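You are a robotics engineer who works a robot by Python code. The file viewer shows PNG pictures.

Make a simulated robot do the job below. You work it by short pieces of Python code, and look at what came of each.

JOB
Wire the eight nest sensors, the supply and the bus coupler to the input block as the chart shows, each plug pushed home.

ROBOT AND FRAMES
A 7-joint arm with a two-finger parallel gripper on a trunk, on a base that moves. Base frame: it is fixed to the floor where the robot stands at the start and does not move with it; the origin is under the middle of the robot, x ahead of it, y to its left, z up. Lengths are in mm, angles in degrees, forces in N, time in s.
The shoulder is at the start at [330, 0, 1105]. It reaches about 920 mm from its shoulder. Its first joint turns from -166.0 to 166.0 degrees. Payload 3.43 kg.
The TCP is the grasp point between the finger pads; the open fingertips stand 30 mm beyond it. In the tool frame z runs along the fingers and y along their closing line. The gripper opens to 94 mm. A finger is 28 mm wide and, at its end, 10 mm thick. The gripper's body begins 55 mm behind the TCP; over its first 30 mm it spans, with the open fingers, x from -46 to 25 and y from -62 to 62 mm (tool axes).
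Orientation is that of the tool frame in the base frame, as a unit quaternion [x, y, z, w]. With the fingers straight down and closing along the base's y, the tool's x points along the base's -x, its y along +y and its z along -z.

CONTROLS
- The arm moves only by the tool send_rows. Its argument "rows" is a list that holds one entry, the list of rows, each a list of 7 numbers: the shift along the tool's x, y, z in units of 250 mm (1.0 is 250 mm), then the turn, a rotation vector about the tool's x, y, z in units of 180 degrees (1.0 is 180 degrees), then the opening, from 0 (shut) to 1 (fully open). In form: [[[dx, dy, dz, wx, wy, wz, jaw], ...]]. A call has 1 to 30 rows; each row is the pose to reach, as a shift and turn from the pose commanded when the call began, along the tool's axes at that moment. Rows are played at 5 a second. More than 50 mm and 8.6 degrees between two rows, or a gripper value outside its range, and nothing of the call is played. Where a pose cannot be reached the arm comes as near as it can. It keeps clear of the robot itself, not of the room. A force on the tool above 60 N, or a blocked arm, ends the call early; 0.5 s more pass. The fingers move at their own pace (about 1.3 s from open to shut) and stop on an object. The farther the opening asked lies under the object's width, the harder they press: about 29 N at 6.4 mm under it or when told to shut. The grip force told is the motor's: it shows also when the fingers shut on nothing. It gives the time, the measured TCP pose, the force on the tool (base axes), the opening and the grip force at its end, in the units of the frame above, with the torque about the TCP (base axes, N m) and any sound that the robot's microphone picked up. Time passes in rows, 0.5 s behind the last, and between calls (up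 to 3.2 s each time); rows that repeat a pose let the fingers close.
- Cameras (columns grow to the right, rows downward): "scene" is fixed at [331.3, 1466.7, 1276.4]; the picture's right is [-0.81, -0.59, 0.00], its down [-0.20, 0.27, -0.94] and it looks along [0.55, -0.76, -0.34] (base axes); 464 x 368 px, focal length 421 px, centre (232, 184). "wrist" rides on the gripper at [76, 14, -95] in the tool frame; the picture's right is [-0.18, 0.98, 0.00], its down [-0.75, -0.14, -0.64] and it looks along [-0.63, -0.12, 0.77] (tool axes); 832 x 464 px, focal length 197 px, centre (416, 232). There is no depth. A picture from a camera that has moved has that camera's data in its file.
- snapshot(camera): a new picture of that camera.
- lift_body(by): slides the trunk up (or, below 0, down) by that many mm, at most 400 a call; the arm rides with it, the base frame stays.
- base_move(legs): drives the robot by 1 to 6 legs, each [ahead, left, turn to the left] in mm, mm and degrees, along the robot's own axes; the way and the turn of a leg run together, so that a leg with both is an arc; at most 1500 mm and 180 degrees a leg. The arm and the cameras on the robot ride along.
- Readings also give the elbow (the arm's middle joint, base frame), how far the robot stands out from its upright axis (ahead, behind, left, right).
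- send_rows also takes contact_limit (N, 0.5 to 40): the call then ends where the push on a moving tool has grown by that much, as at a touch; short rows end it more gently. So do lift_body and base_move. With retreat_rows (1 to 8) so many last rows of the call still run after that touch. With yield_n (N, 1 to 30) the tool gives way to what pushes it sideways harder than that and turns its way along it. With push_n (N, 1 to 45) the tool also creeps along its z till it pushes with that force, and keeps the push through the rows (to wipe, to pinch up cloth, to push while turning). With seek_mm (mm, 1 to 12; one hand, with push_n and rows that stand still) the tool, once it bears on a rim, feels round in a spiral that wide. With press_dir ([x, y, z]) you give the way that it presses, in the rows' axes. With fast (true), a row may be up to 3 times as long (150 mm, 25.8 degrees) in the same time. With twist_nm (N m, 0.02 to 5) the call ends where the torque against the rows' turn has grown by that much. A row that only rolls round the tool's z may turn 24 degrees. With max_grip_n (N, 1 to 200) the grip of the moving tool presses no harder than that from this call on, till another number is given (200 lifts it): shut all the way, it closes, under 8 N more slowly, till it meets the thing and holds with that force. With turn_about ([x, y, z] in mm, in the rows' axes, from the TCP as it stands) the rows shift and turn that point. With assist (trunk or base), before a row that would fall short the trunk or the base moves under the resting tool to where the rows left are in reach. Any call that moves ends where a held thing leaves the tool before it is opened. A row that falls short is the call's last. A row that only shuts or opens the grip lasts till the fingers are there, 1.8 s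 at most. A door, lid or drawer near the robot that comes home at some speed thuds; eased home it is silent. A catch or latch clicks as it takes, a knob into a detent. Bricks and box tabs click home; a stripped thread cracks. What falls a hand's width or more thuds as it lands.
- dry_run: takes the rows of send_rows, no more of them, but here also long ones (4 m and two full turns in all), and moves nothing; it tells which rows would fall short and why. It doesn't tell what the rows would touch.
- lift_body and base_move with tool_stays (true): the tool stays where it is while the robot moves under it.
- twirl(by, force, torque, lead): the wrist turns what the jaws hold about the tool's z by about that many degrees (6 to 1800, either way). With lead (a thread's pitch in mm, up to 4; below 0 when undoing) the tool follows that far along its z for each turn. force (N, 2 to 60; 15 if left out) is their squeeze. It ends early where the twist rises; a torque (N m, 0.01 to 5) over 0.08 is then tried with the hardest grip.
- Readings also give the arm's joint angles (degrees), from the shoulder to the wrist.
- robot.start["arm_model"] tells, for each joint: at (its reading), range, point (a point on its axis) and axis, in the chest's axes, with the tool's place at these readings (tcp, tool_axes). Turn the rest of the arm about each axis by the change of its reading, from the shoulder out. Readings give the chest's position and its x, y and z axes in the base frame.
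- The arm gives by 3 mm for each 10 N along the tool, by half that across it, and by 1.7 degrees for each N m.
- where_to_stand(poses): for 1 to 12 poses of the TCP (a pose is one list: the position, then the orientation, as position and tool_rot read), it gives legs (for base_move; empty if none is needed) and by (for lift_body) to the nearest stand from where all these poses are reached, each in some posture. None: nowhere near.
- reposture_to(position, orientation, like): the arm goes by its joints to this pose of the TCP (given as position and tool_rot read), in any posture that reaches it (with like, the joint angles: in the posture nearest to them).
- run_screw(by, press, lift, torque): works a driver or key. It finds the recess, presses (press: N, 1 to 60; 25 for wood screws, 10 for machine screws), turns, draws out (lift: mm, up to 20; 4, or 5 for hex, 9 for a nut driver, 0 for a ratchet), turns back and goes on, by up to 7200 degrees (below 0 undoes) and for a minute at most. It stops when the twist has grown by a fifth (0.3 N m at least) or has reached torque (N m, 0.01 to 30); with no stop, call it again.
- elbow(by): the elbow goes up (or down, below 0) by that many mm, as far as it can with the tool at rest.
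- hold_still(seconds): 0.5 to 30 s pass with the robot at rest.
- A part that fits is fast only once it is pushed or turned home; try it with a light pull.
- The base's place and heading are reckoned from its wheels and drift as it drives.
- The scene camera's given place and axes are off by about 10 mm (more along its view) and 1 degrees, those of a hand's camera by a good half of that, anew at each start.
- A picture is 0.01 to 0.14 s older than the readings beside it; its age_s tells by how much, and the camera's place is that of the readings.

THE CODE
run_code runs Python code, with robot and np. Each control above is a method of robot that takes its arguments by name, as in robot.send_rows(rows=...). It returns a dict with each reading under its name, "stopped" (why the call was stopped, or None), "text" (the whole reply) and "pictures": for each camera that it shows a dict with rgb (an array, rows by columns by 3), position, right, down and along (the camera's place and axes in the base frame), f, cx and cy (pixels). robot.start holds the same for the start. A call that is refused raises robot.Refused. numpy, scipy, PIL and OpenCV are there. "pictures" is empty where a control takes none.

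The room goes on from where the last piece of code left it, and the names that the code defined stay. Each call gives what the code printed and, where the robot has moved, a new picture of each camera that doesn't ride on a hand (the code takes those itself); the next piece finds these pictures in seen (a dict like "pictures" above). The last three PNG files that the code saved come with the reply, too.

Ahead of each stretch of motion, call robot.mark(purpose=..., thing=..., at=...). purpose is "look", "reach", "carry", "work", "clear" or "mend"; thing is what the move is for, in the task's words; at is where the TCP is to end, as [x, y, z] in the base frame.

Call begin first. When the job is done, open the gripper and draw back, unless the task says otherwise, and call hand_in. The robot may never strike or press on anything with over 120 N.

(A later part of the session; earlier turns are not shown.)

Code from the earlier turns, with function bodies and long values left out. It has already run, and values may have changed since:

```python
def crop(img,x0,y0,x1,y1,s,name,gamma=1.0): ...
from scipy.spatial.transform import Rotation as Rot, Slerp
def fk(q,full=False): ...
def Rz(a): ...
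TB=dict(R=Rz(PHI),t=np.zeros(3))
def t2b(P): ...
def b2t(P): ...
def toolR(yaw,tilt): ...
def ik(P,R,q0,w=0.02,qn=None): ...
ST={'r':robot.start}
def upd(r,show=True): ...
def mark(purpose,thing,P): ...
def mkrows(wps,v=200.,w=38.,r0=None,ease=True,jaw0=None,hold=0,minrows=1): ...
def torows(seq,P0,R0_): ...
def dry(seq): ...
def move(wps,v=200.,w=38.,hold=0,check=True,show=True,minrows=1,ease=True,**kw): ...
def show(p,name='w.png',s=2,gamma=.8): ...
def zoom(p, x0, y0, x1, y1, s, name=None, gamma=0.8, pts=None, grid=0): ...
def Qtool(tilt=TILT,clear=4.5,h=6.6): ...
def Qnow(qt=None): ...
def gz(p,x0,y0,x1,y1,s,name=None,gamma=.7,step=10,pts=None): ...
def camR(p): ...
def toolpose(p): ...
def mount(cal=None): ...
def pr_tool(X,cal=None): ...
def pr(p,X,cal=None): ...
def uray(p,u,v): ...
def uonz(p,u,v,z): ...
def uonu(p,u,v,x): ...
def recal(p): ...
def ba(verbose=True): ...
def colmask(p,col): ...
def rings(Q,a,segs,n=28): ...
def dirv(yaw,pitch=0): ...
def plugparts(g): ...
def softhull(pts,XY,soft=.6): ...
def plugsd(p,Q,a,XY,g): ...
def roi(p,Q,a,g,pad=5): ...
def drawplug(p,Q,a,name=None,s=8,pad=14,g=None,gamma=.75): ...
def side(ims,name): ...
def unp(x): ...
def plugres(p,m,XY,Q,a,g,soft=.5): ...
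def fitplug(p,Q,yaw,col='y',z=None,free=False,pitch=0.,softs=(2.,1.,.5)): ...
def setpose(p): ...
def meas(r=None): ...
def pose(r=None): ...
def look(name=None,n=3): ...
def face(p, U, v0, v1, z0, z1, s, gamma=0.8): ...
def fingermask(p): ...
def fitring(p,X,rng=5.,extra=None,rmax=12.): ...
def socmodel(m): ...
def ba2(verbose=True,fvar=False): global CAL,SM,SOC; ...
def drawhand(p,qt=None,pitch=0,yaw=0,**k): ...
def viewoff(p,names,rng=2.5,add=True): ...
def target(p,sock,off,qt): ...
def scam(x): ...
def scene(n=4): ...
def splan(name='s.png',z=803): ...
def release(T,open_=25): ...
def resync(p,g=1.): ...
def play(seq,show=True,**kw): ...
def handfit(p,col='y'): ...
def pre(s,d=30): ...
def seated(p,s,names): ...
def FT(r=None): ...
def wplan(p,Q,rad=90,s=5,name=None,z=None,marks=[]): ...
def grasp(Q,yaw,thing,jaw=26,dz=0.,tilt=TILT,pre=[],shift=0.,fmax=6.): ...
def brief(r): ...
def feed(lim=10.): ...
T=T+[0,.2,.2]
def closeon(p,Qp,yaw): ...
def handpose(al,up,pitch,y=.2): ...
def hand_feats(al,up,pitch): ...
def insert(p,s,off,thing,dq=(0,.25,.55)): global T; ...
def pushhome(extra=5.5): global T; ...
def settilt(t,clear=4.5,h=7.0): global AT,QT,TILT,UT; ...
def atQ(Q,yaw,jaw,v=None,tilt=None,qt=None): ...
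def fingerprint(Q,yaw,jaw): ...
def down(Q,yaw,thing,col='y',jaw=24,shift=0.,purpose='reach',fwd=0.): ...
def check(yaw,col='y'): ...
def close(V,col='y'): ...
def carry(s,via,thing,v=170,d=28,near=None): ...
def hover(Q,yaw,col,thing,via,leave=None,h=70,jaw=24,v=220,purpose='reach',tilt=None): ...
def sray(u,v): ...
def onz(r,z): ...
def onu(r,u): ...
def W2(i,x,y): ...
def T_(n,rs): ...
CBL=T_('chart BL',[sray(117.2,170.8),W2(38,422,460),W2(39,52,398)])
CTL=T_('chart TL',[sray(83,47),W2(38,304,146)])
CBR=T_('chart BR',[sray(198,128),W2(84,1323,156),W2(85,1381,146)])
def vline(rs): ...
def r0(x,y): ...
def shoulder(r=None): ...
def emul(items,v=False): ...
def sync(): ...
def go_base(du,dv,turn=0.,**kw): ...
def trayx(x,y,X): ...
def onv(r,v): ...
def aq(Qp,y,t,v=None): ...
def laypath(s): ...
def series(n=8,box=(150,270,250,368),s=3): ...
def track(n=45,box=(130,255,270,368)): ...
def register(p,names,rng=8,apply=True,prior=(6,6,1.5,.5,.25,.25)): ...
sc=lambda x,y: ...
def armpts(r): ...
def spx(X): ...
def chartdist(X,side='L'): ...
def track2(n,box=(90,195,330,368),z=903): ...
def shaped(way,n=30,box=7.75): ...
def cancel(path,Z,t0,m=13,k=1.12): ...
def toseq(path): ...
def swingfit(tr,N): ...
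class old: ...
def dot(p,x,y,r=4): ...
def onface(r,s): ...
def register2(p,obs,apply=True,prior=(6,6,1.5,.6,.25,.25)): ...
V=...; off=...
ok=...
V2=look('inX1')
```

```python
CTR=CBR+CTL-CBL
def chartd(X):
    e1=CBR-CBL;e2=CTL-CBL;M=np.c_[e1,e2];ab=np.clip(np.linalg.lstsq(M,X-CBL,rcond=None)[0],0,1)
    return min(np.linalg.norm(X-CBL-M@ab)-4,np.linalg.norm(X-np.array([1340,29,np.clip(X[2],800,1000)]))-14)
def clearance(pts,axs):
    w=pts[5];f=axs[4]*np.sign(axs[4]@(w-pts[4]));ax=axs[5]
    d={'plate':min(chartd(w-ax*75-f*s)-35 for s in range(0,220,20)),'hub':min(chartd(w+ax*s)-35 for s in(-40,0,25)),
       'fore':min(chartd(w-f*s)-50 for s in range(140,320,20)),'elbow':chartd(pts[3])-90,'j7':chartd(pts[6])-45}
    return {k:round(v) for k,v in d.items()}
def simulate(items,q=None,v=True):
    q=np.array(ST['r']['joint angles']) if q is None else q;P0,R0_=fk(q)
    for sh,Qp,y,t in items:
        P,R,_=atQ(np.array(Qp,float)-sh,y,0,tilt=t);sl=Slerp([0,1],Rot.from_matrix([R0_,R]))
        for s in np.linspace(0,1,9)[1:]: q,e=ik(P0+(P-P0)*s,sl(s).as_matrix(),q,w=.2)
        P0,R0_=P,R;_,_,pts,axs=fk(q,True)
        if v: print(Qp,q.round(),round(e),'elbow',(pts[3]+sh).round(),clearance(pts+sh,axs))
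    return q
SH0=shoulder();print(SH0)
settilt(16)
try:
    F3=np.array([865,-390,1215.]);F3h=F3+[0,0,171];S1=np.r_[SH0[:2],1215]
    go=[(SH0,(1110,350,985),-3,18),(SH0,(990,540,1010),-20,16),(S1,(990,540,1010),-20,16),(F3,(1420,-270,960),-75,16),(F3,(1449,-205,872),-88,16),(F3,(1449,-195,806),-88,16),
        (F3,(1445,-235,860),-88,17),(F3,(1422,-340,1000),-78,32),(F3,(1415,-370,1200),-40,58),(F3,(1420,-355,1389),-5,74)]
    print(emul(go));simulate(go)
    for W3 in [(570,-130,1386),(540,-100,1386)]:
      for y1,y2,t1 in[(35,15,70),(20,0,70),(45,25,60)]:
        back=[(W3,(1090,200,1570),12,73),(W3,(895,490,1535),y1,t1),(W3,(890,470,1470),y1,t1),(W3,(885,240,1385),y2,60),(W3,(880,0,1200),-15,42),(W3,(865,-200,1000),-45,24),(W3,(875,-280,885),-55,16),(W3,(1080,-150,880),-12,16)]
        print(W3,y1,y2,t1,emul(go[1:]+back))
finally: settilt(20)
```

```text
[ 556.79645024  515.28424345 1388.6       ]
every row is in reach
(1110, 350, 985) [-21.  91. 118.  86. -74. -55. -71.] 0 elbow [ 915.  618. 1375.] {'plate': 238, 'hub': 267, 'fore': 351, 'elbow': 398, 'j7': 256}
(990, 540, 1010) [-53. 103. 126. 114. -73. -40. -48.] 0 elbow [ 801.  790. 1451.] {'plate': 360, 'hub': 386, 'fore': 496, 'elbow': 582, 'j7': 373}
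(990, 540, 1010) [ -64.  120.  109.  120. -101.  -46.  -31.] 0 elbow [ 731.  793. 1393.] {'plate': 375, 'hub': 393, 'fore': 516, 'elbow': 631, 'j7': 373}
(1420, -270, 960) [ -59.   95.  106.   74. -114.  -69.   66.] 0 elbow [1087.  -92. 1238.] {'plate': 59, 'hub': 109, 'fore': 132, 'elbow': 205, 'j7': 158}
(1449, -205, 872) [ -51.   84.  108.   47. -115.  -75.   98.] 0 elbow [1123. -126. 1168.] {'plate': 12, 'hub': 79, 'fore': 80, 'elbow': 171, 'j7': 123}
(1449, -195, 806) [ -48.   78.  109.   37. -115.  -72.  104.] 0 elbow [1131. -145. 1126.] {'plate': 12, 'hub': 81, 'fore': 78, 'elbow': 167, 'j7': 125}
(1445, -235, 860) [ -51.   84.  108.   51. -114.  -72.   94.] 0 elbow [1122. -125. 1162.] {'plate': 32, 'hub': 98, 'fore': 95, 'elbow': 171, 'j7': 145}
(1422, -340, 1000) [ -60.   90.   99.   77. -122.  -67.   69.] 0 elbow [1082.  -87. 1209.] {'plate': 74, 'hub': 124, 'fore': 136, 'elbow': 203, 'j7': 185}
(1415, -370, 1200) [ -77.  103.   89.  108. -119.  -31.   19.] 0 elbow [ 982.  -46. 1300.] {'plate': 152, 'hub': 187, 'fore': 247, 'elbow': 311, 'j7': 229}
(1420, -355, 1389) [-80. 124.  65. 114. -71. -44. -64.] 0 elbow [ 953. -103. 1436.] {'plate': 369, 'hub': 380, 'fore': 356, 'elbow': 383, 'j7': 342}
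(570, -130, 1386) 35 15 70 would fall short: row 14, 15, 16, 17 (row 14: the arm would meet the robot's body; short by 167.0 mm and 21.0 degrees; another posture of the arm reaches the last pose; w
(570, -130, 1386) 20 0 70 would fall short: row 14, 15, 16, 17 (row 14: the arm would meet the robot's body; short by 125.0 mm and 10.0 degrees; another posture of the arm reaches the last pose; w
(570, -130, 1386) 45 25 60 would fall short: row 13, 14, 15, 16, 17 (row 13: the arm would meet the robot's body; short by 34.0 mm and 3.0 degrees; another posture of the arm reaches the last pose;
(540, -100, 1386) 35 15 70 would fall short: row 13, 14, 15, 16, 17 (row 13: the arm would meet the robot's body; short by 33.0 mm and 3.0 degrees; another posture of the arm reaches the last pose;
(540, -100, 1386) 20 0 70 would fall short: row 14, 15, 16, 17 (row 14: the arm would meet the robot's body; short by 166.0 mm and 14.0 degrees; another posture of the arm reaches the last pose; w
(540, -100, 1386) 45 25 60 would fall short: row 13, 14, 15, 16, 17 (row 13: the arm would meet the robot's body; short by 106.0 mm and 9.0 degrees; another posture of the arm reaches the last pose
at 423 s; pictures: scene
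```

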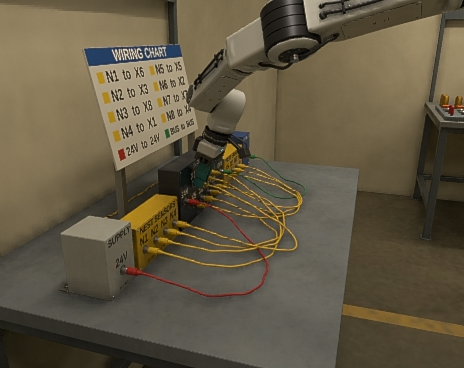

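```python
def to_chest(P,R,r=None):
    r=r or ST['r'];Cx=np.array(r['chest axes']).T
    return Cx.T@(t2b(P)-np.array(r['chest position'])),Cx.T@TB['R']@R
def from_chest(X,r=None):
    r=r or ST['r'];Cx=np.array(r['chest axes']).T;return b2t(X@Cx.T+np.array(r['chest position']))
settilt(18)
try:
    RET=atQ([1085,330,1010],-5,26);TRV=atQ([1010,370,1030],-35,26)
    qn=np.array(ST['r']['joint angles']);P0,R0_=to_chest(*pose());P1,R1=to_chest(*RET[:2])
    q=qn.copy();sl=Slerp([0,1],Rot.from_matrix([R0_,R1]))
    for s in np.linspace(0,1,9)[1:]: q,e=ik(P0+(P1-P0)*s,sl(s).as_matrix(),q,w=.2)
    qA=q;print('retreat',qA.round())
    for like in ([70,55,-80,100,35,-95,70],[70,40,-55,100,25,-100,70],[70,75,-100,100,55,-80,60]):
        qB,e=ik(*to_chest(*TRV[:2]),np.array(like,float),w=.2);print('travel',qB.round(),round(e,1))
        for s in np.linspace(0,1,7):
            p_,r_,pts,axs=fk(qA+(qB-qA)*s,True);print('    tcp',from_chest(p_).round(),'z',r_[:,2].round(1),'elbow',from_chest(pts[3]).round())
    qB,e=ik(*to_chest(*TRV[:2]),np.array([70,55,-80,100,35,-95,70.]),w=.2)
    for F3 in (np.array([865,-200,1388.]),np.array([870,-240,1388.])):
        print(F3);simulate([(F3,(1420,-270,960),-75,18),(F3,(1449,-205,872),-88,18),(F3,(1449,-195,806),-88,18),(F3,(1445,-235,860),-88,19),(F3,(1422,-340,1020),-80,36),(F3,(1415,-370,1300),-45,65),(F3,(1420,-370,1560),-5,76)],qB)
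finally: settilt(20)
```

```text
retreat [-20.  94. 116.  91. -74. -57. -74.]
travel [  76.   47.  -95.  128.   33. -108.   75.] 0.4
    tcp [1058.  332. 1036.] z [ 0.3 -0.  -1. ] elbow [ 916.  614. 1395.]
    tcp [ 987.   64. 1241.] z [ 0.4 -0.6 -0.7] elbow [ 929.  507. 1367.]
    tcp [ 916.  -11. 1482.] z [ 0.5 -0.8 -0.3] elbow [ 912.  414. 1336.]
    tcp [ 952.   68. 1622.] z [ 0.6 -0.8  0.1] elbow [ 873.  341. 1297.]
    tcp [1062.  185. 1559.] z [ 0.8 -0.6 -0.1] elbow [ 816.  288. 1247.]
    tcp [1105.  281. 1320.] z [ 0.7 -0.4 -0.6] elbow [ 742.  261. 1189.]
    tcp [ 988.  385. 1056.] z [ 0.3 -0.2 -1. ] elbow [ 658.  264. 1132.]
travel [  72.   33.  -83.  126.   21. -115.   61.] 0.6
    tcp [1058.  332. 1036.] z [ 0.3 -0.  -1. ] elbow [ 916.  614. 1395.]
    tcp [ 981.   77. 1206.] z [ 0.4 -0.5 -0.8] elbow [ 928.  511. 1351.]
    tcp [ 918.   -8. 1404.] z [ 0.4 -0.8 -0.4] elbow [ 908.  422. 1306.]
    tcp [ 949.   36. 1515.] z [ 0.5 -0.8 -0.2] elbow [ 865.  355. 1254.]
    tcp [1036.  129. 1458.] z [ 0.7 -0.7 -0.3] elbow [ 804.  314. 1195.]
    tcp [1069.  240. 1263.] z [ 0.6 -0.5 -0.6] elbow [ 731.  305. 1134.]
    tcp [ 988.  385. 1056.] z [ 0.3 -0.2 -1. ] elbow [ 657.  331. 1080.]
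travel [  76.   66. -106.  129.   43.  -94.   90.] 0.6
    tcp [1058.  332. 1036.] z [ 0.3 -0.  -1. ] elbow [ 916.  614. 1395.]
    tcp [ 998.   55. 1284.] z [ 0.5 -0.6 -0.6] elbow [ 930.  508. 1388.]
    tcp [ 910.    1. 1578.] z [ 0.5 -0.9 -0. ] elbow [ 916.  416. 1379.]
    tcp [ 940.  139. 1756.] z [ 0.6 -0.7  0.4] elbow [ 885.  341. 1358.]
    tcp [1078.  302. 1685.] z [ 0.9 -0.4  0.2] elbow [ 836.  277. 1323.]
    tcp [1146.  370. 1388.] z [ 0.9 -0.2 -0.4] elbow [ 766.  228. 1276.]
    tcp [ 988.  385. 1056.] z [ 0.3 -0.2 -1. ] elbow [ 675.  201. 1226.]
[ 865. -200. 1388.]
(1420, -270, 960) [  39.   46.  -78.   91.   29. -107.  115.] 0 elbow [1099. -344. 1136.] {'plate': 82, 'hub': 107, 'fore': 224, 'elbow': 328, 'j7': 152}
(1449, -205, 872) [ 20.  48. -75.  63.  32. -94. 129.] 0 elbow [1141. -260. 1145.] {'plate': 34, 'hub': 66, 'fore': 145, 'elbow': 238, 'j7': 119}
(1449, -195, 806) [ 11.  47. -76.  47.  34. -81. 129.] 0 elbow [1146. -219. 1144.] {'plate': 33, 'hub': 69, 'fore': 124, 'elbow': 205, 'j7': 121}
(1445, -235, 860) [ 23.  47. -76.  63.  30. -93. 127.] 0 elbow [1133. -273. 1140.] {'plate': 54, 'hub': 86, 'fore': 166, 'elbow': 252, 'j7': 140}
(1422, -340, 1020) [  42.   52.  -85.   92.   20. -115.  118.] 0 elbow [1109. -367. 1161.] {'plate': 95, 'hub': 116, 'fore': 236, 'elbow': 344, 'j7': 175}
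(1415, -370, 1300) [  60.   89. -100.  130.   22. -110.  109.] 0 elbow [1082. -503. 1376.] {'plate': 227, 'hub': 227, 'fore': 350, 'elbow': 498, 'j7': 230}
(1420, -370, 1560) [ 82. 100. -67. 130.  45. -61.  69.] 0 elbow [ 947. -555. 1467.] {'plate': 429, 'hub': 454, 'fore': 565, 'elbow': 637, 'j7': 445}
[ 870. -240. 1388.]
(1420, -270, 960) [  35.   45.  -78.   92.   29. -109.  119.] 0 elbow [1112. -364. 1133.] {'plate': 86, 'hub': 108, 'fore': 229, 'elbow': 337, 'j7': 152}
(1449, -205, 872) [ 15.  48. -74.  63.  32. -95. 133.] 0 elbow [1151. -278. 1146.] {'plate': 34, 'hub': 66, 'fore': 151, 'elbow': 246, 'j7': 119}
(1449, -195, 806) [  6.  48. -75.  45.  35. -82. 132.] 0 elbow [1153. -235. 1146.] {'plate': 35, 'hub': 69, 'fore': 129, 'elbow': 212, 'j7': 121}
(1445, -235, 860) [ 18.  46. -75.  63.  31. -94. 131.] 0 elbow [1142. -293. 1139.] {'plate': 55, 'hub': 87, 'fore': 173, 'elbow': 262, 'j7': 140}
(1422, -340, 1020) [  39.   58.  -93.   95.   31. -115.  130.] 1 elbow [1137. -411. 1192.] {'plate': 106, 'hub': 121, 'fore': 247, 'elbow': 370, 'j7': 176}
(1415, -370, 1300) [  54.   97. -105.  132.   31. -111.  120.] 0 elbow [1115. -519. 1424.] {'plate': 242, 'hub': 233, 'fore': 351, 'elbow': 507, 'j7': 230}
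(1420, -370, 1560) [ 82. 107. -70. 133.  43. -61.  79.] 0 elbow [ 954. -584. 1507.] {'plate': 436, 'hub': 458, 'fore': 577, 'elbow': 666, 'j7': 445}
at 423 s; pictures: none, as the robot has not moved
```

```python
SH0=shoulder()
try:
  for tl,F3 in [(14,(875,-380,1290)),(12,(875,-400,1290))]:
    settilt(tl);F3=np.array(F3,float);S1=np.r_[SH0[:2],F3[2]]
    go=[(SH0,(1110,350,985),-3,18),(SH0,(1000,520,1100),-25,tl),(F3,(1420,-270,960),-75,tl),(F3,(1449,-205,872),-88,tl),(F3,(1449,-195,806),-88,tl),
        (F3,(1445,-235,860),-88,tl+2),(F3,(1425,-335,1020),-78,32),(F3,(1430,-360,1270),-40,58),(F3,(1440,-345,1520),0,72)]
    print(tl,F3,emul(go));simulate(go)
    for W3 in [(345,130,F3[2]),(345,200,F3[2])]:
      W4=(570,W3[1]-60,F3[2])
      back=[(W3,(910,350,1525),8,72),(W3,(905,540,1515),15,72),(W3,(903,525,1465),15,71),(W3,(895,280,1370),0,60),(W3,(880,20,1190),-25,42),(W3,(865,-190,990),-55,22),(W3,(860,-285,880),-65,tl),(W4,(1120,-130,870),-8,tl),(W4,(1213,-107,844),1,tl)]
      print('  ',W3,emul(go[2:]+back))
finally: settilt(20)
```

```text
14 [ 875. -380. 1290.] every row is in reach
(1110, 350, 985) [-21.  90. 118.  85. -74. -55. -71.] 0 elbow [ 915.  618. 1374.] {'plate': 237, 'hub': 267, 'fore': 351, 'elbow': 398, 'j7': 256}
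(1000, 520, 1100) [-57. 108. 114. 115. -88. -49. -33.] 0 elbow [ 781.  796. 1487.] {'plate': 362, 'hub': 385, 'fore': 503, 'elbow': 613, 'j7': 373}
(1420, -270, 960) [ -58.   89.  110.   75. -108.  -64.   64.] 0 elbow [1103.  -85. 1274.] {'plate': 62, 'hub': 117, 'fore': 130, 'elbow': 196, 'j7': 163}
(1449, -205, 872) [ -50.   78.  110.   45. -111.  -69.   97.] 0 elbow [1133. -126. 1203.] {'plate': 17, 'hub': 83, 'fore': 84, 'elbow': 169, 'j7': 128}
(1449, -195, 806) [ -45.   71.  110.   32. -112.  -67.  106.] 0 elbow [1144. -158. 1158.] {'plate': 21, 'hub': 84, 'fore': 87, 'elbow': 169, 'j7': 129}
(1445, -235, 860) [ -50.   77.  110.   48. -111.  -67.   95.] 0 elbow [1132. -128. 1193.] {'plate': 35, 'hub': 100, 'fore': 97, 'elbow': 169, 'j7': 147}
(1425, -335, 1020) [ -60.   85.  101.   78. -118.  -64.   70.] 0 elbow [1089.  -78. 1248.] {'plate': 68, 'hub': 119, 'fore': 131, 'elbow': 202, 'j7': 180}
(1430, -360, 1270) [ -76.  101.   88.  107. -117.  -32.   18.] 0 elbow [ 998.  -36. 1363.] {'plate': 162, 'hub': 196, 'fore': 250, 'elbow': 307, 'j7': 228}
(1440, -345, 1520) [-73. 124.  60. 104. -77. -56. -56.] 0 elbow [ 991. -105. 1513.] {'plate': 422, 'hub': 455, 'fore': 398, 'elbow': 385, 'j7': 412}
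   (345, 130, np.float64(1290.0)) every row is in reach
   (345, 200, np.float64(1290.0)) every row is in reach
12 [ 875. -400. 1290.] every row is in reach
(1110, 350, 985) [-21.  90. 118.  85. -74. -55. -71.] 0 elbow [ 915.  618. 1373.] {'plate': 237, 'hub': 266, 'fore': 350, 'elbow': 397, 'j7': 255}
(1000, 520, 1100) [-56. 107. 114. 114. -90. -51. -32.] 0 elbow [ 785.  794. 1484.] {'plate': 356, 'hub': 378, 'fore': 497, 'elbow': 607, 'j7': 368}
(1420, -270, 960) [ -58.   90.  110.   73. -107.  -66.   65.] 0 elbow [1101. -104. 1276.] {'plate': 71, 'hub': 124, 'fore': 141, 'elbow': 203, 'j7': 168}
(1449, -205, 872) [ -50.   79.  110.   43. -110.  -69.   99.] 0 elbow [1134. -146. 1204.] {'plate': 28, 'hub': 88, 'fore': 97, 'elbow': 178, 'j7': 132}
(1449, -195, 806) [ -45.   71.  110.   29. -111.  -67.  108.] 0 elbow [1146. -180. 1159.] {'plate': 32, 'hub': 88, 'fore': 101, 'elbow': 181, 'j7': 133}
(1445, -235, 860) [ -50.   77.  110.   47. -110.  -67.   96.] 0 elbow [1132. -147. 1196.] {'plate': 45, 'hub': 106, 'fore': 110, 'elbow': 179, 'j7': 152}
(1425, -335, 1020) [ -61.   84.  101.   76. -118.  -66.   73.] 0 elbow [1084.  -94. 1246.] {'plate': 73, 'hub': 119, 'fore': 137, 'elbow': 211, 'j7': 181}
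(1430, -360, 1270) [ -78.   99.   87.  105. -118.  -34.   22.] 0 elbow [ 990.  -51. 1350.] {'plate': 161, 'hub': 195, 'fore': 253, 'elbow': 313, 'j7': 228}
(1440, -345, 1520) [-76. 124.  61. 103. -79. -53. -54.] 0 elbow [ 978. -119. 1513.] {'plate': 429, 'hub': 455, 'fore': 407, 'elbow': 399, 'j7': 412}
   (345, 130, np.float64(1290.0)) every row is in reach
   (345, 200, np.float64(1290.0)) every row is in reach
at 423 s; pictures: scene
```

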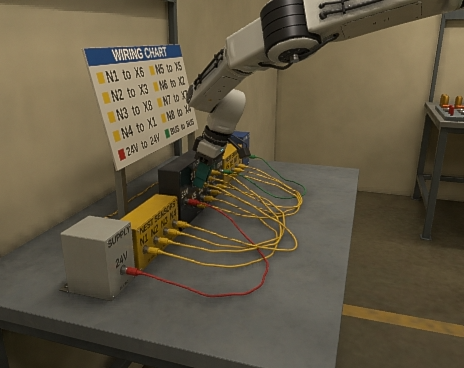

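```python
mark('clear','plug in X1',pose()[0]-pose()[1][:,2]*45)
w0=release(T);settilt(13)
wps=w0+[atQ([1100,375,1010],-5,26,tilt=17),atQ([1005,520,1100],-25,26)]
mark('reach','last rear yellow cable, for N8',atQ([1449,-205,872],-88,26)[0])
r=move(wps,v=220)
r=upd(robot.lift_body(by=float(1290-shoulder()[2])));sync()
sh=shoulder();r=go_base(872-sh[0],-400-sh[1])
V=look('backR');show(V);print(armpts(r)[0].round())
```

```text
t 424.2 Q [1206.5  321.9  904.2] F [ 0.3 -0.5 -1. ] M [0.01 0.01 0.02] w 24.9 ff 0.0 q [-8, 77, 115, 49, -78, -49, -54] stop: None 
t 427.7 Q [1006.   519.2 1099.6] F [-0.3 -0.5  1. ] M [-0.01  0.    0.01] w 25.8 ff 0.1 q [-63, 82, 94, 114, -76, -78, -28] stop: None 
t 429.4 Q [1005.1  520.3 1000. ] F [-0.1 -0.5  1.3] M [ 0.   -0.02  0.02] w 25.8 ff 0.0 q [-63, 82, 93, 114, -76, -78, -27] stop: None 
t 435.2 Q [1316.1 -388.1 1000.9] F [0.4 0.3 0.5] M [ 0.04 -0.01 -0.05] w 25.8 ff 0.0 q [-63, 79, 91, 114, -74, -82, -26] stop: None 
shoulder [ 868.  -401.5 1288.4] heading [643.0, -225.7, 19.7]
view 115 cam-cmd [ 0.7 -0.3 -0.8] [-0.09 -0.15  0.23] read-cmd [0. 0. 0.]
[[ 868. -402. 1389.]
 [ 868. -402. 1289.]
 [ 916. -303. 1268.]
 [1061.  -90. 1218.]
 [1157. -147. 1218.]
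 [1251. -360. 1224.]
 [1266. -367. 1156.]]
at 435 s; pictures: scene, w.png
```

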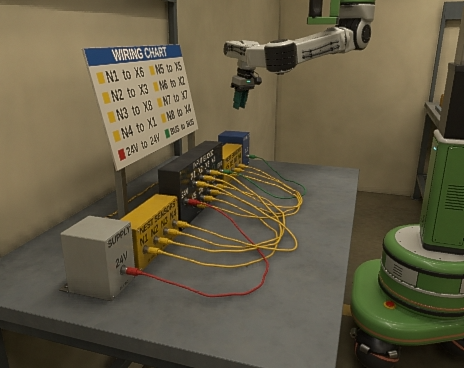

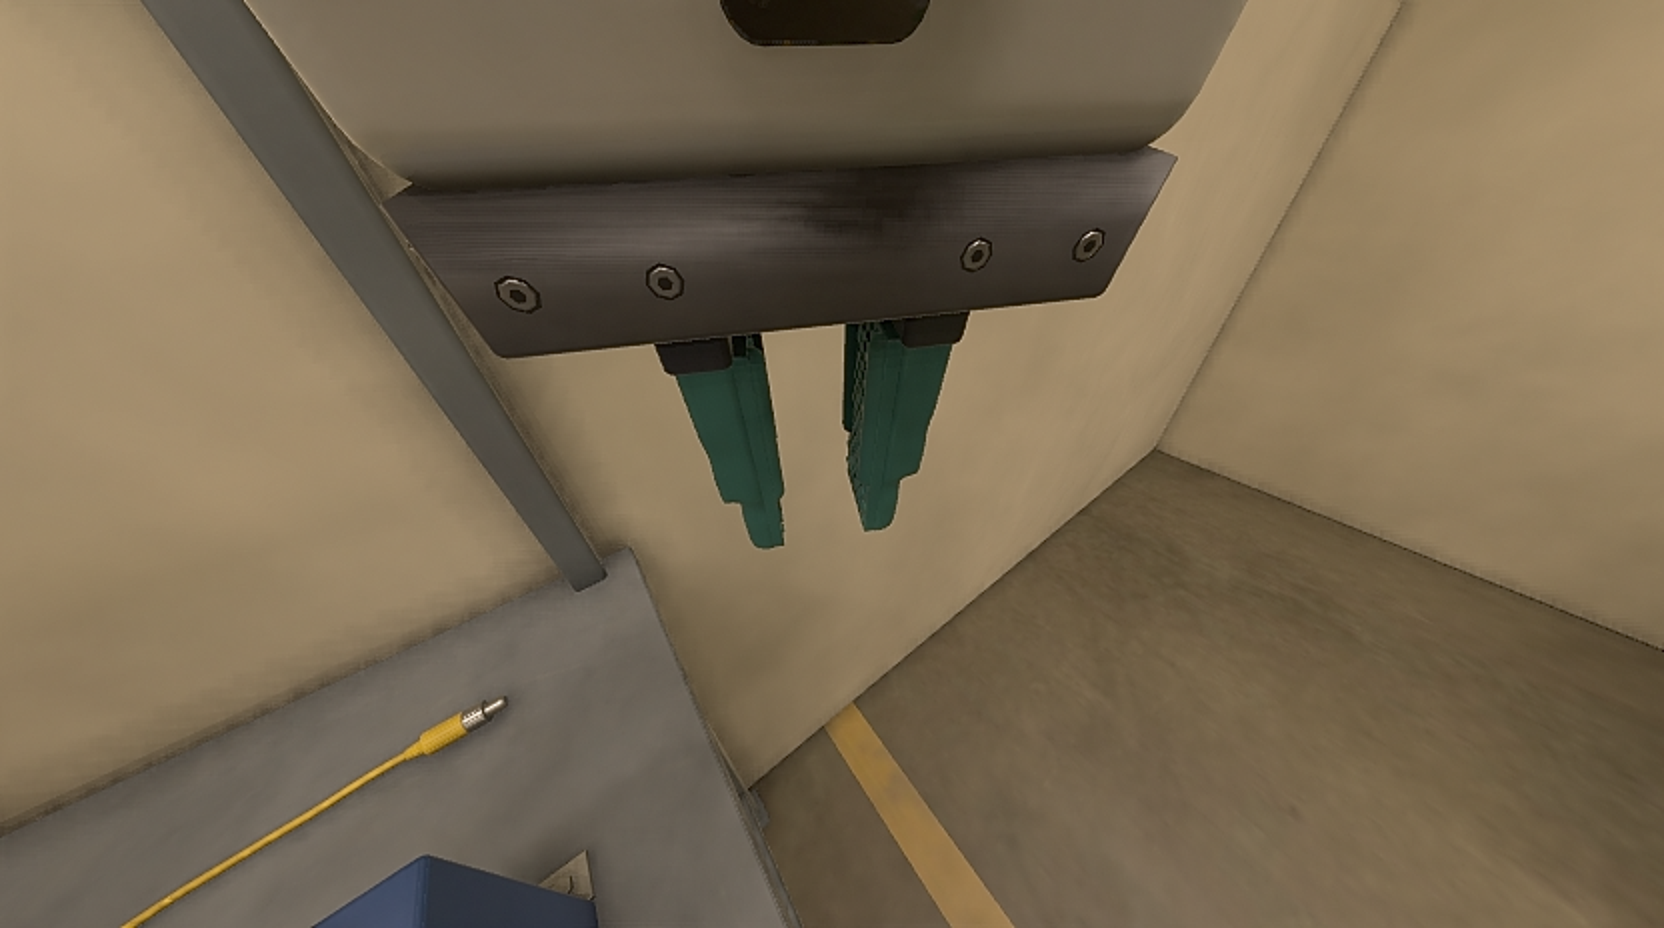

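```python
i=V['id']
print('coupler corner',onz(W2(i,424,855),929).round(1),'bottom',onz(W2(i,598,902),801).round(1),'upright',[onz(W2(i,*p),799.5).round() for p in[(576,591),(606,577)]],'bench corner',onz(W2(i,632,545),799.5).round(),'wall',[onz(W2(i,*p),799.5).round() for p in[(0,836),(300,697),(560,578)]],'edge',[onz(W2(i,*p),799.5).round() for p in[(700,720),(790,925)]])
Q3,y3,_=fitplug(V,onz(W2(i,483,712),806.5),-90,'y',softs=(4.,2.,1.,.5))
sh=shoulder()
simulate([(sh,(1410,-290,965),-70,13),(sh,Q3+[0,-12,66],y3,13),(sh,Q3,y3,13)])
side([drawplug(V,Q3,dirv(y3)),wplan(V,np.array([1440,-200,803]),140,3)],'a.png')
```

```text
coupler corner [1304.  -232.4  929. ] bottom [1302.8 -234.2  801. ] upright [array([1519., -248.,  800.]), array([1520., -273.,  800.])] bench corner [1546. -302.  800.] wall [array([1536.,   59.,  800.]), array([1540.,  -67.,  800.]), array([1544., -238.,  800.])] edge [array([1354., -305.,  800.]), array([1241., -311.,  800.])]
plug [1441.6 -183.2  806.5] yaw -87.8 pitch 0.0 rms 0.120
(1410, -290, 965) [-61.  77.  90.  77. -88. -79.  55.] 0 elbow [1078. -105. 1206.] {'plate': 89, 'hub': 140, 'fore': 158, 'elbow': 212, 'j7': 184}
[1441.57661689 -195.17236427  872.5       ] [-51.  72.  90.  40. -91. -78. 100.] 0 elbow [1118. -151. 1171.] {'plate': 18, 'hub': 72, 'fore': 95, 'elbow': 189, 'j7': 117}
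[1441.57661689 -183.17236427  806.5       ] [-45.  67.  89.  24. -92. -73. 111.] 0 elbow [1137. -189. 1142.] {'plate': 20, 'hub': 71, 'fore': 98, 'elbow': 191, 'j7': 117}
at 435 s; pictures: a.png
```

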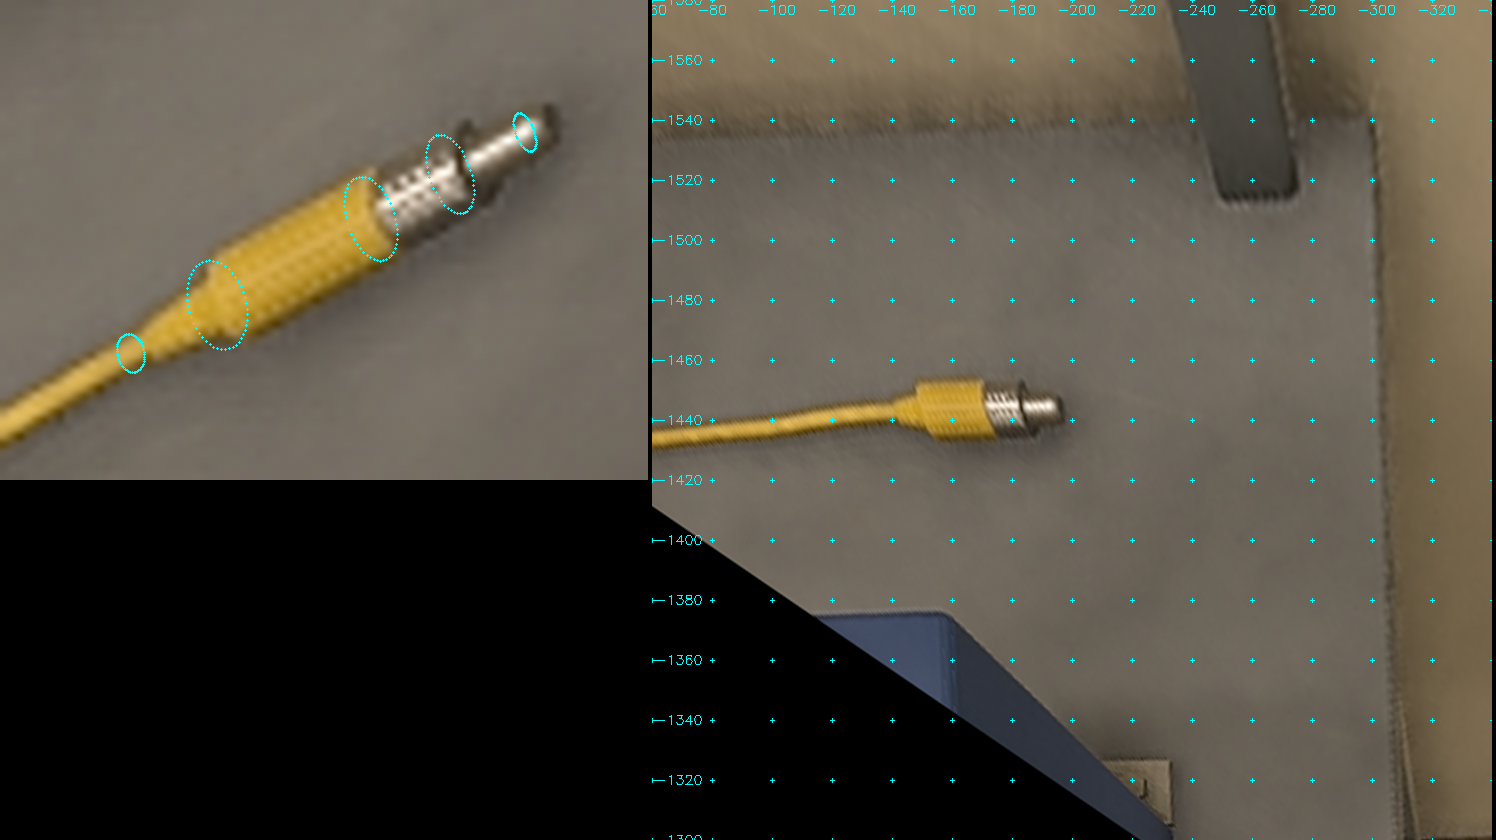

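```python
def shiftframe(d,dyaw,C):
    Rz=Rot.from_euler('z',dyaw,degrees=True).as_matrix();t=C-Rz@C+np.r_[d,0]
    P0,R0_=ST['cmd'];Pb=t2b(P0);Rb=TB['R']@R0_
    TB['t']=TB['R']@t+TB['t'];TB['R']=TB['R']@Rz;ST['cmd']=(b2t(Pb),TB['R'].T@Rb)
Qb=t2b(Q3);shiftframe([-7,9],.5,np.array([1400,-240,0.]));Q=b2t(Qb);yaw=y3-.5;print(Q,yaw,shoulder())
wps=[atQ([1415,-300,960],-70,26),atQ(Q+dirv(yaw)*12+[0,0,64],yaw,26,120)]
mark('reach','last rear yellow plug, for N8',wps[-1][0])
r=move(wps,v=160)
V=look('B3');resync(V);show(V)
Q,yaw,_=fitplug(V,Q,yaw,'y',softs=(4.,2.,1.,.5))
side([drawplug(V,Q,dirv(yaw)),wplan(V,Q-dirv(yaw)*20,70,5,marks=fingerprint(Q,yaw,24))],'a.png')
print(clearance(*armpts(r)));simulate([(shoulder(),Q,yaw,13)])
S=scene();crop(S['img'],130,20,330,200,6,'c.png',gamma=.8)
```

```text
[1448.9921368  -192.59809097  806.5       ] -88.25376176775482 [ 873.54691351 -405.92540965 1288.4       ]
t 438.5 Q [1448.1 -205.9  869.8] F [-0.8 -0.1 -0.2] M [ 0.03 -0.02  0.  ] w 25.8 ff 0.1 q [-50, 71, 90, 40, -91, -78, 100] stop: None 
view 116 cam-cmd [-2.1 -0.6 -2.1] [-0.47 -0.05  0.07] read-cmd [-1.3 -1.1 -1. ]
plug [1445.9 -196.6  806.5] yaw -90.1 pitch 0.0 rms 0.080
{'plate': 28, 'hub': 86, 'fore': 100, 'elbow': 185, 'j7': 131}
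[1445.89082017 -196.61148706  806.5       ] [-45.  67.  89.  26. -92. -74. 111.] 0 elbow [1141. -191. 1141.] {'plate': 33, 'hub': 86, 'fore': 105, 'elbow': 189, 'j7': 132}
at 438 s; pictures: scene, w.png, a.png, c.png
```

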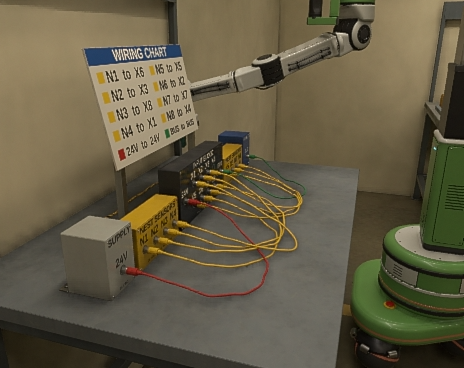

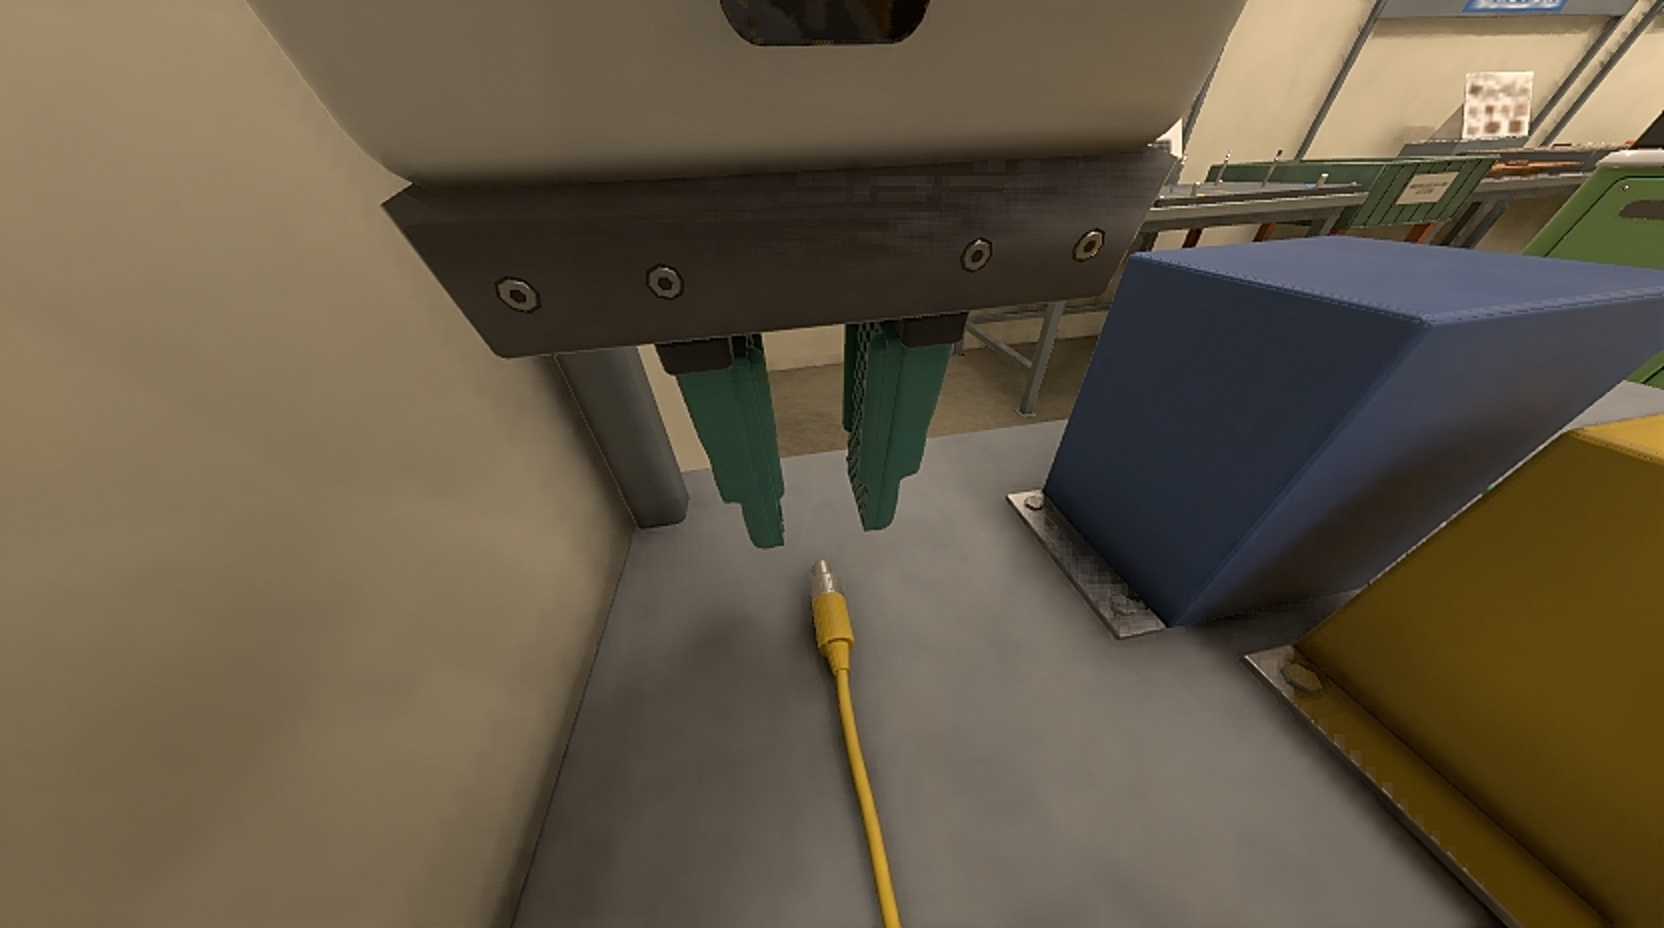

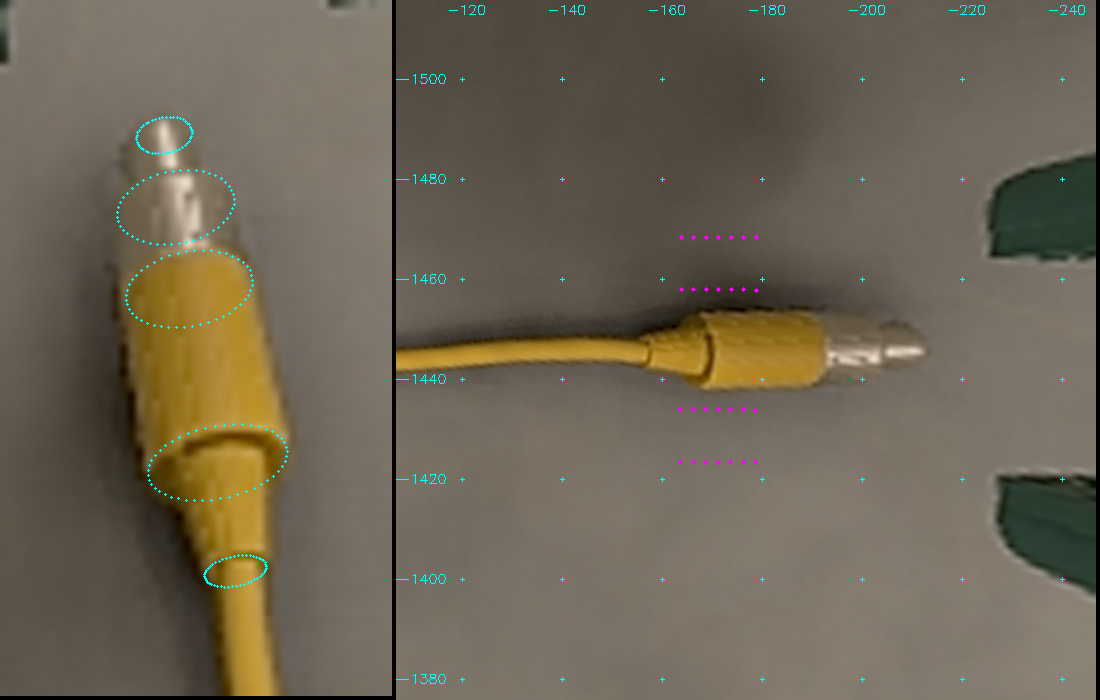

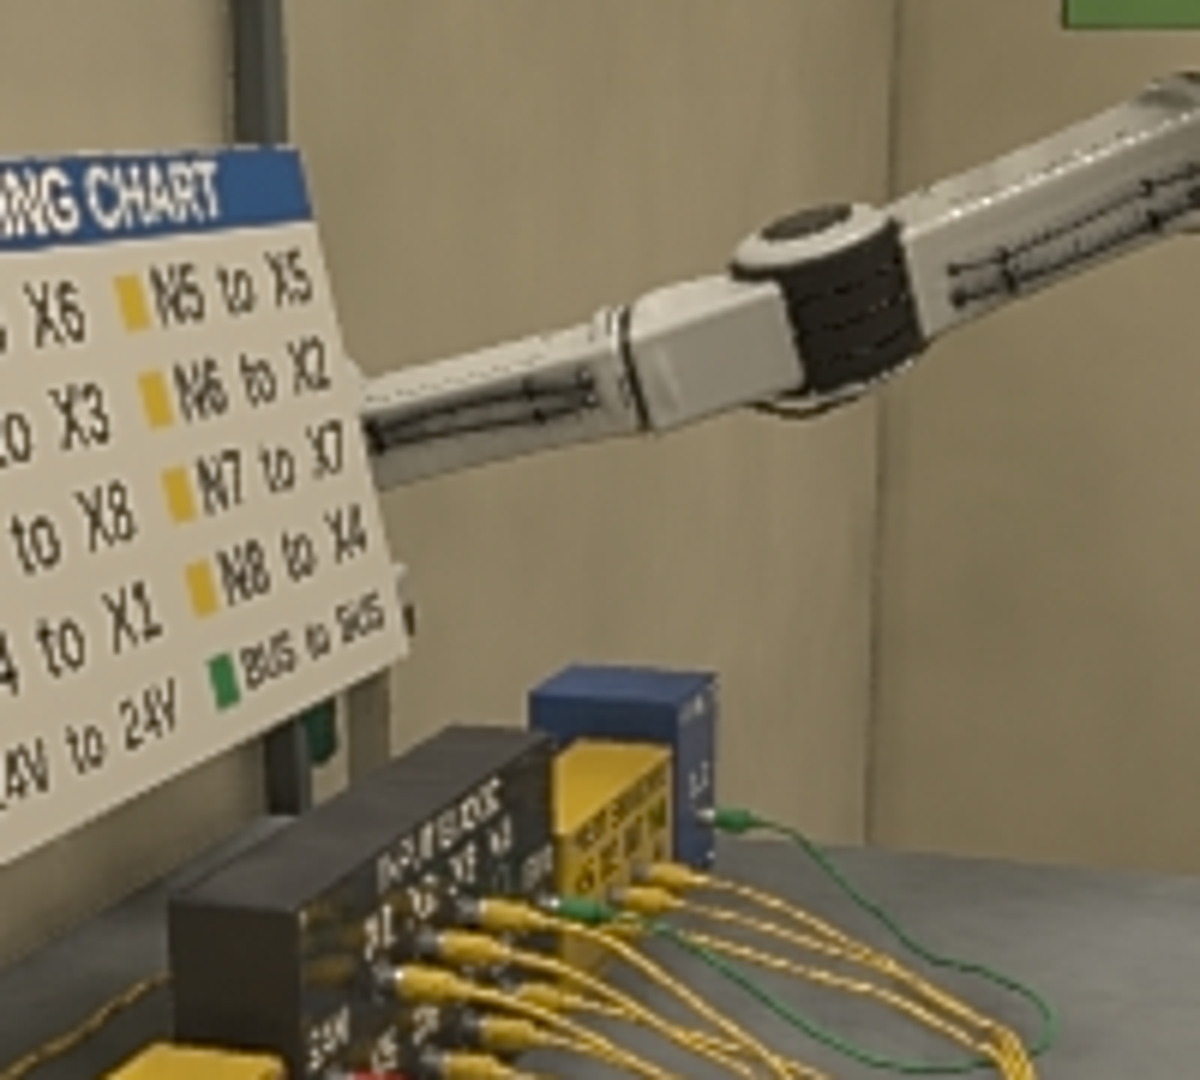

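```python
V=down(Q,yaw,'last rear yellow plug, for N8','y',jaw=24)
ok=False
if V['fit'][2]<8: ok,Wg=close(V);print(ok)
print(clearance(*armpts(ST['r'])))
```

```text
t 440.3 Q [1446.9 -194.   806.5] F [-1.9  1.5  4.6] M [0.07 0.01 0.04] w 24.0 ff 0.1 q [-43, 66, 88, 25, -90, -74, 112] stop: None {'mean force': [-2.8, -0.2, 4.13]}
view 117 cam-cmd [1.9 2.8 0.6] [ 0.6  -0.03  0.01] read-cmd [1.2 2.4 1.2]
plug [1447.8 -196.7  805.9] yaw -89.9 pitch 0.0 rms 0.082
Fz 4.1  plug along 3.1 left -0.1 dyaw 0.2
t 441.8 Q [1447.6 -198.3  807.6] F [0.1 2.  3.9] M [ 0.08 -0.01 -0.08] w 13.6 ff 28.2 q [-44, 66, 88, 26, -90, -74, 111] stop: None {'mean force': [-0.36, 1.45, 4.08]}
view 118 cam-cmd [3.  1.2 2.1] [ 0.28  0.04 -0.31] read-cmd [1.8 1.3 1.7]
True
{'plate': 37, 'hub': 90, 'fore': 108, 'elbow': 189, 'j7': 135}
at 442 s; pictures: scene, g.png
```

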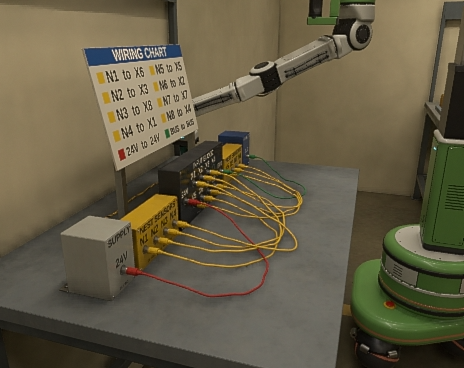

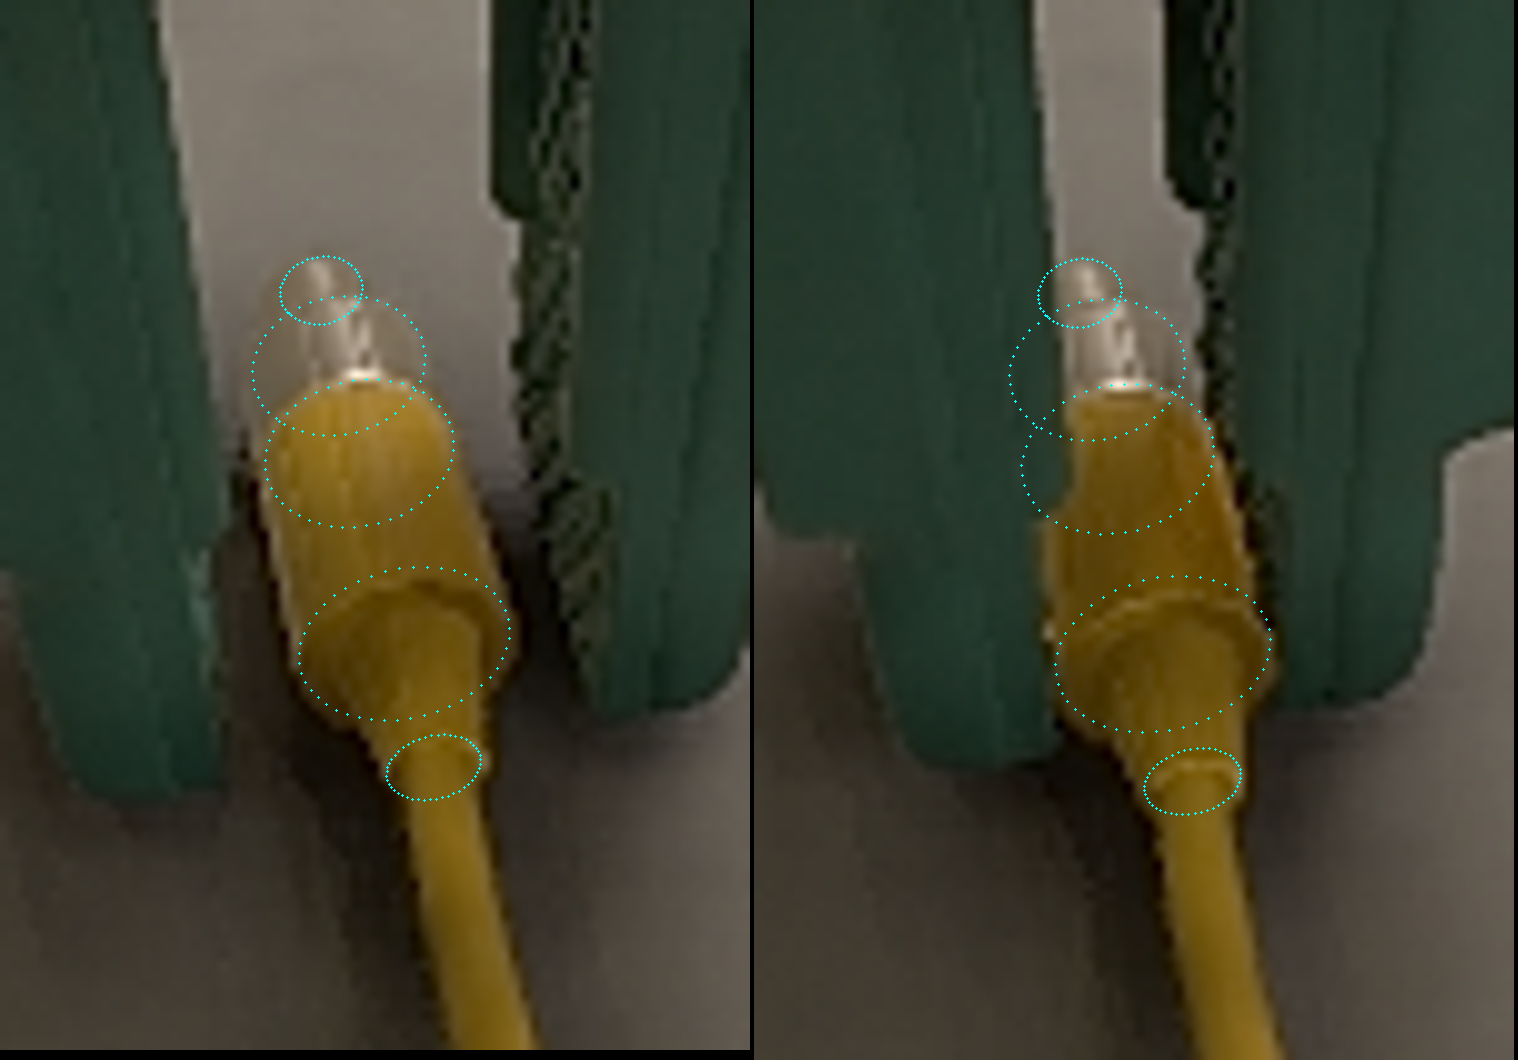

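```python
import inspect
print(Qnow(),shoulder())
```

```text
[1445.80470054 -199.71691139  806.        ] [ 873.92822989 -405.73940477 1287.6       ]
at 442 s; pictures: none, as the robot has not moved
```

```python
print(TB)
s=robot.snapshot(camera='scene')['pictures']['scene']
from PIL import Image
Image.fromarray(s['rgb']).resize((464*3,368*3),Image.BICUBIC).save('s.png')
```

```text
{'R': array([[ 0.94553544, -0.32551917,  0.        ],
       [ 0.32551917,  0.94553544,  0.        ],
       [ 0.        ,  0.        ,  1.        ]]), 't': array([ -2.20606808, -10.13940171,   0.        ])}
at 442 s; pictures: s.png
```

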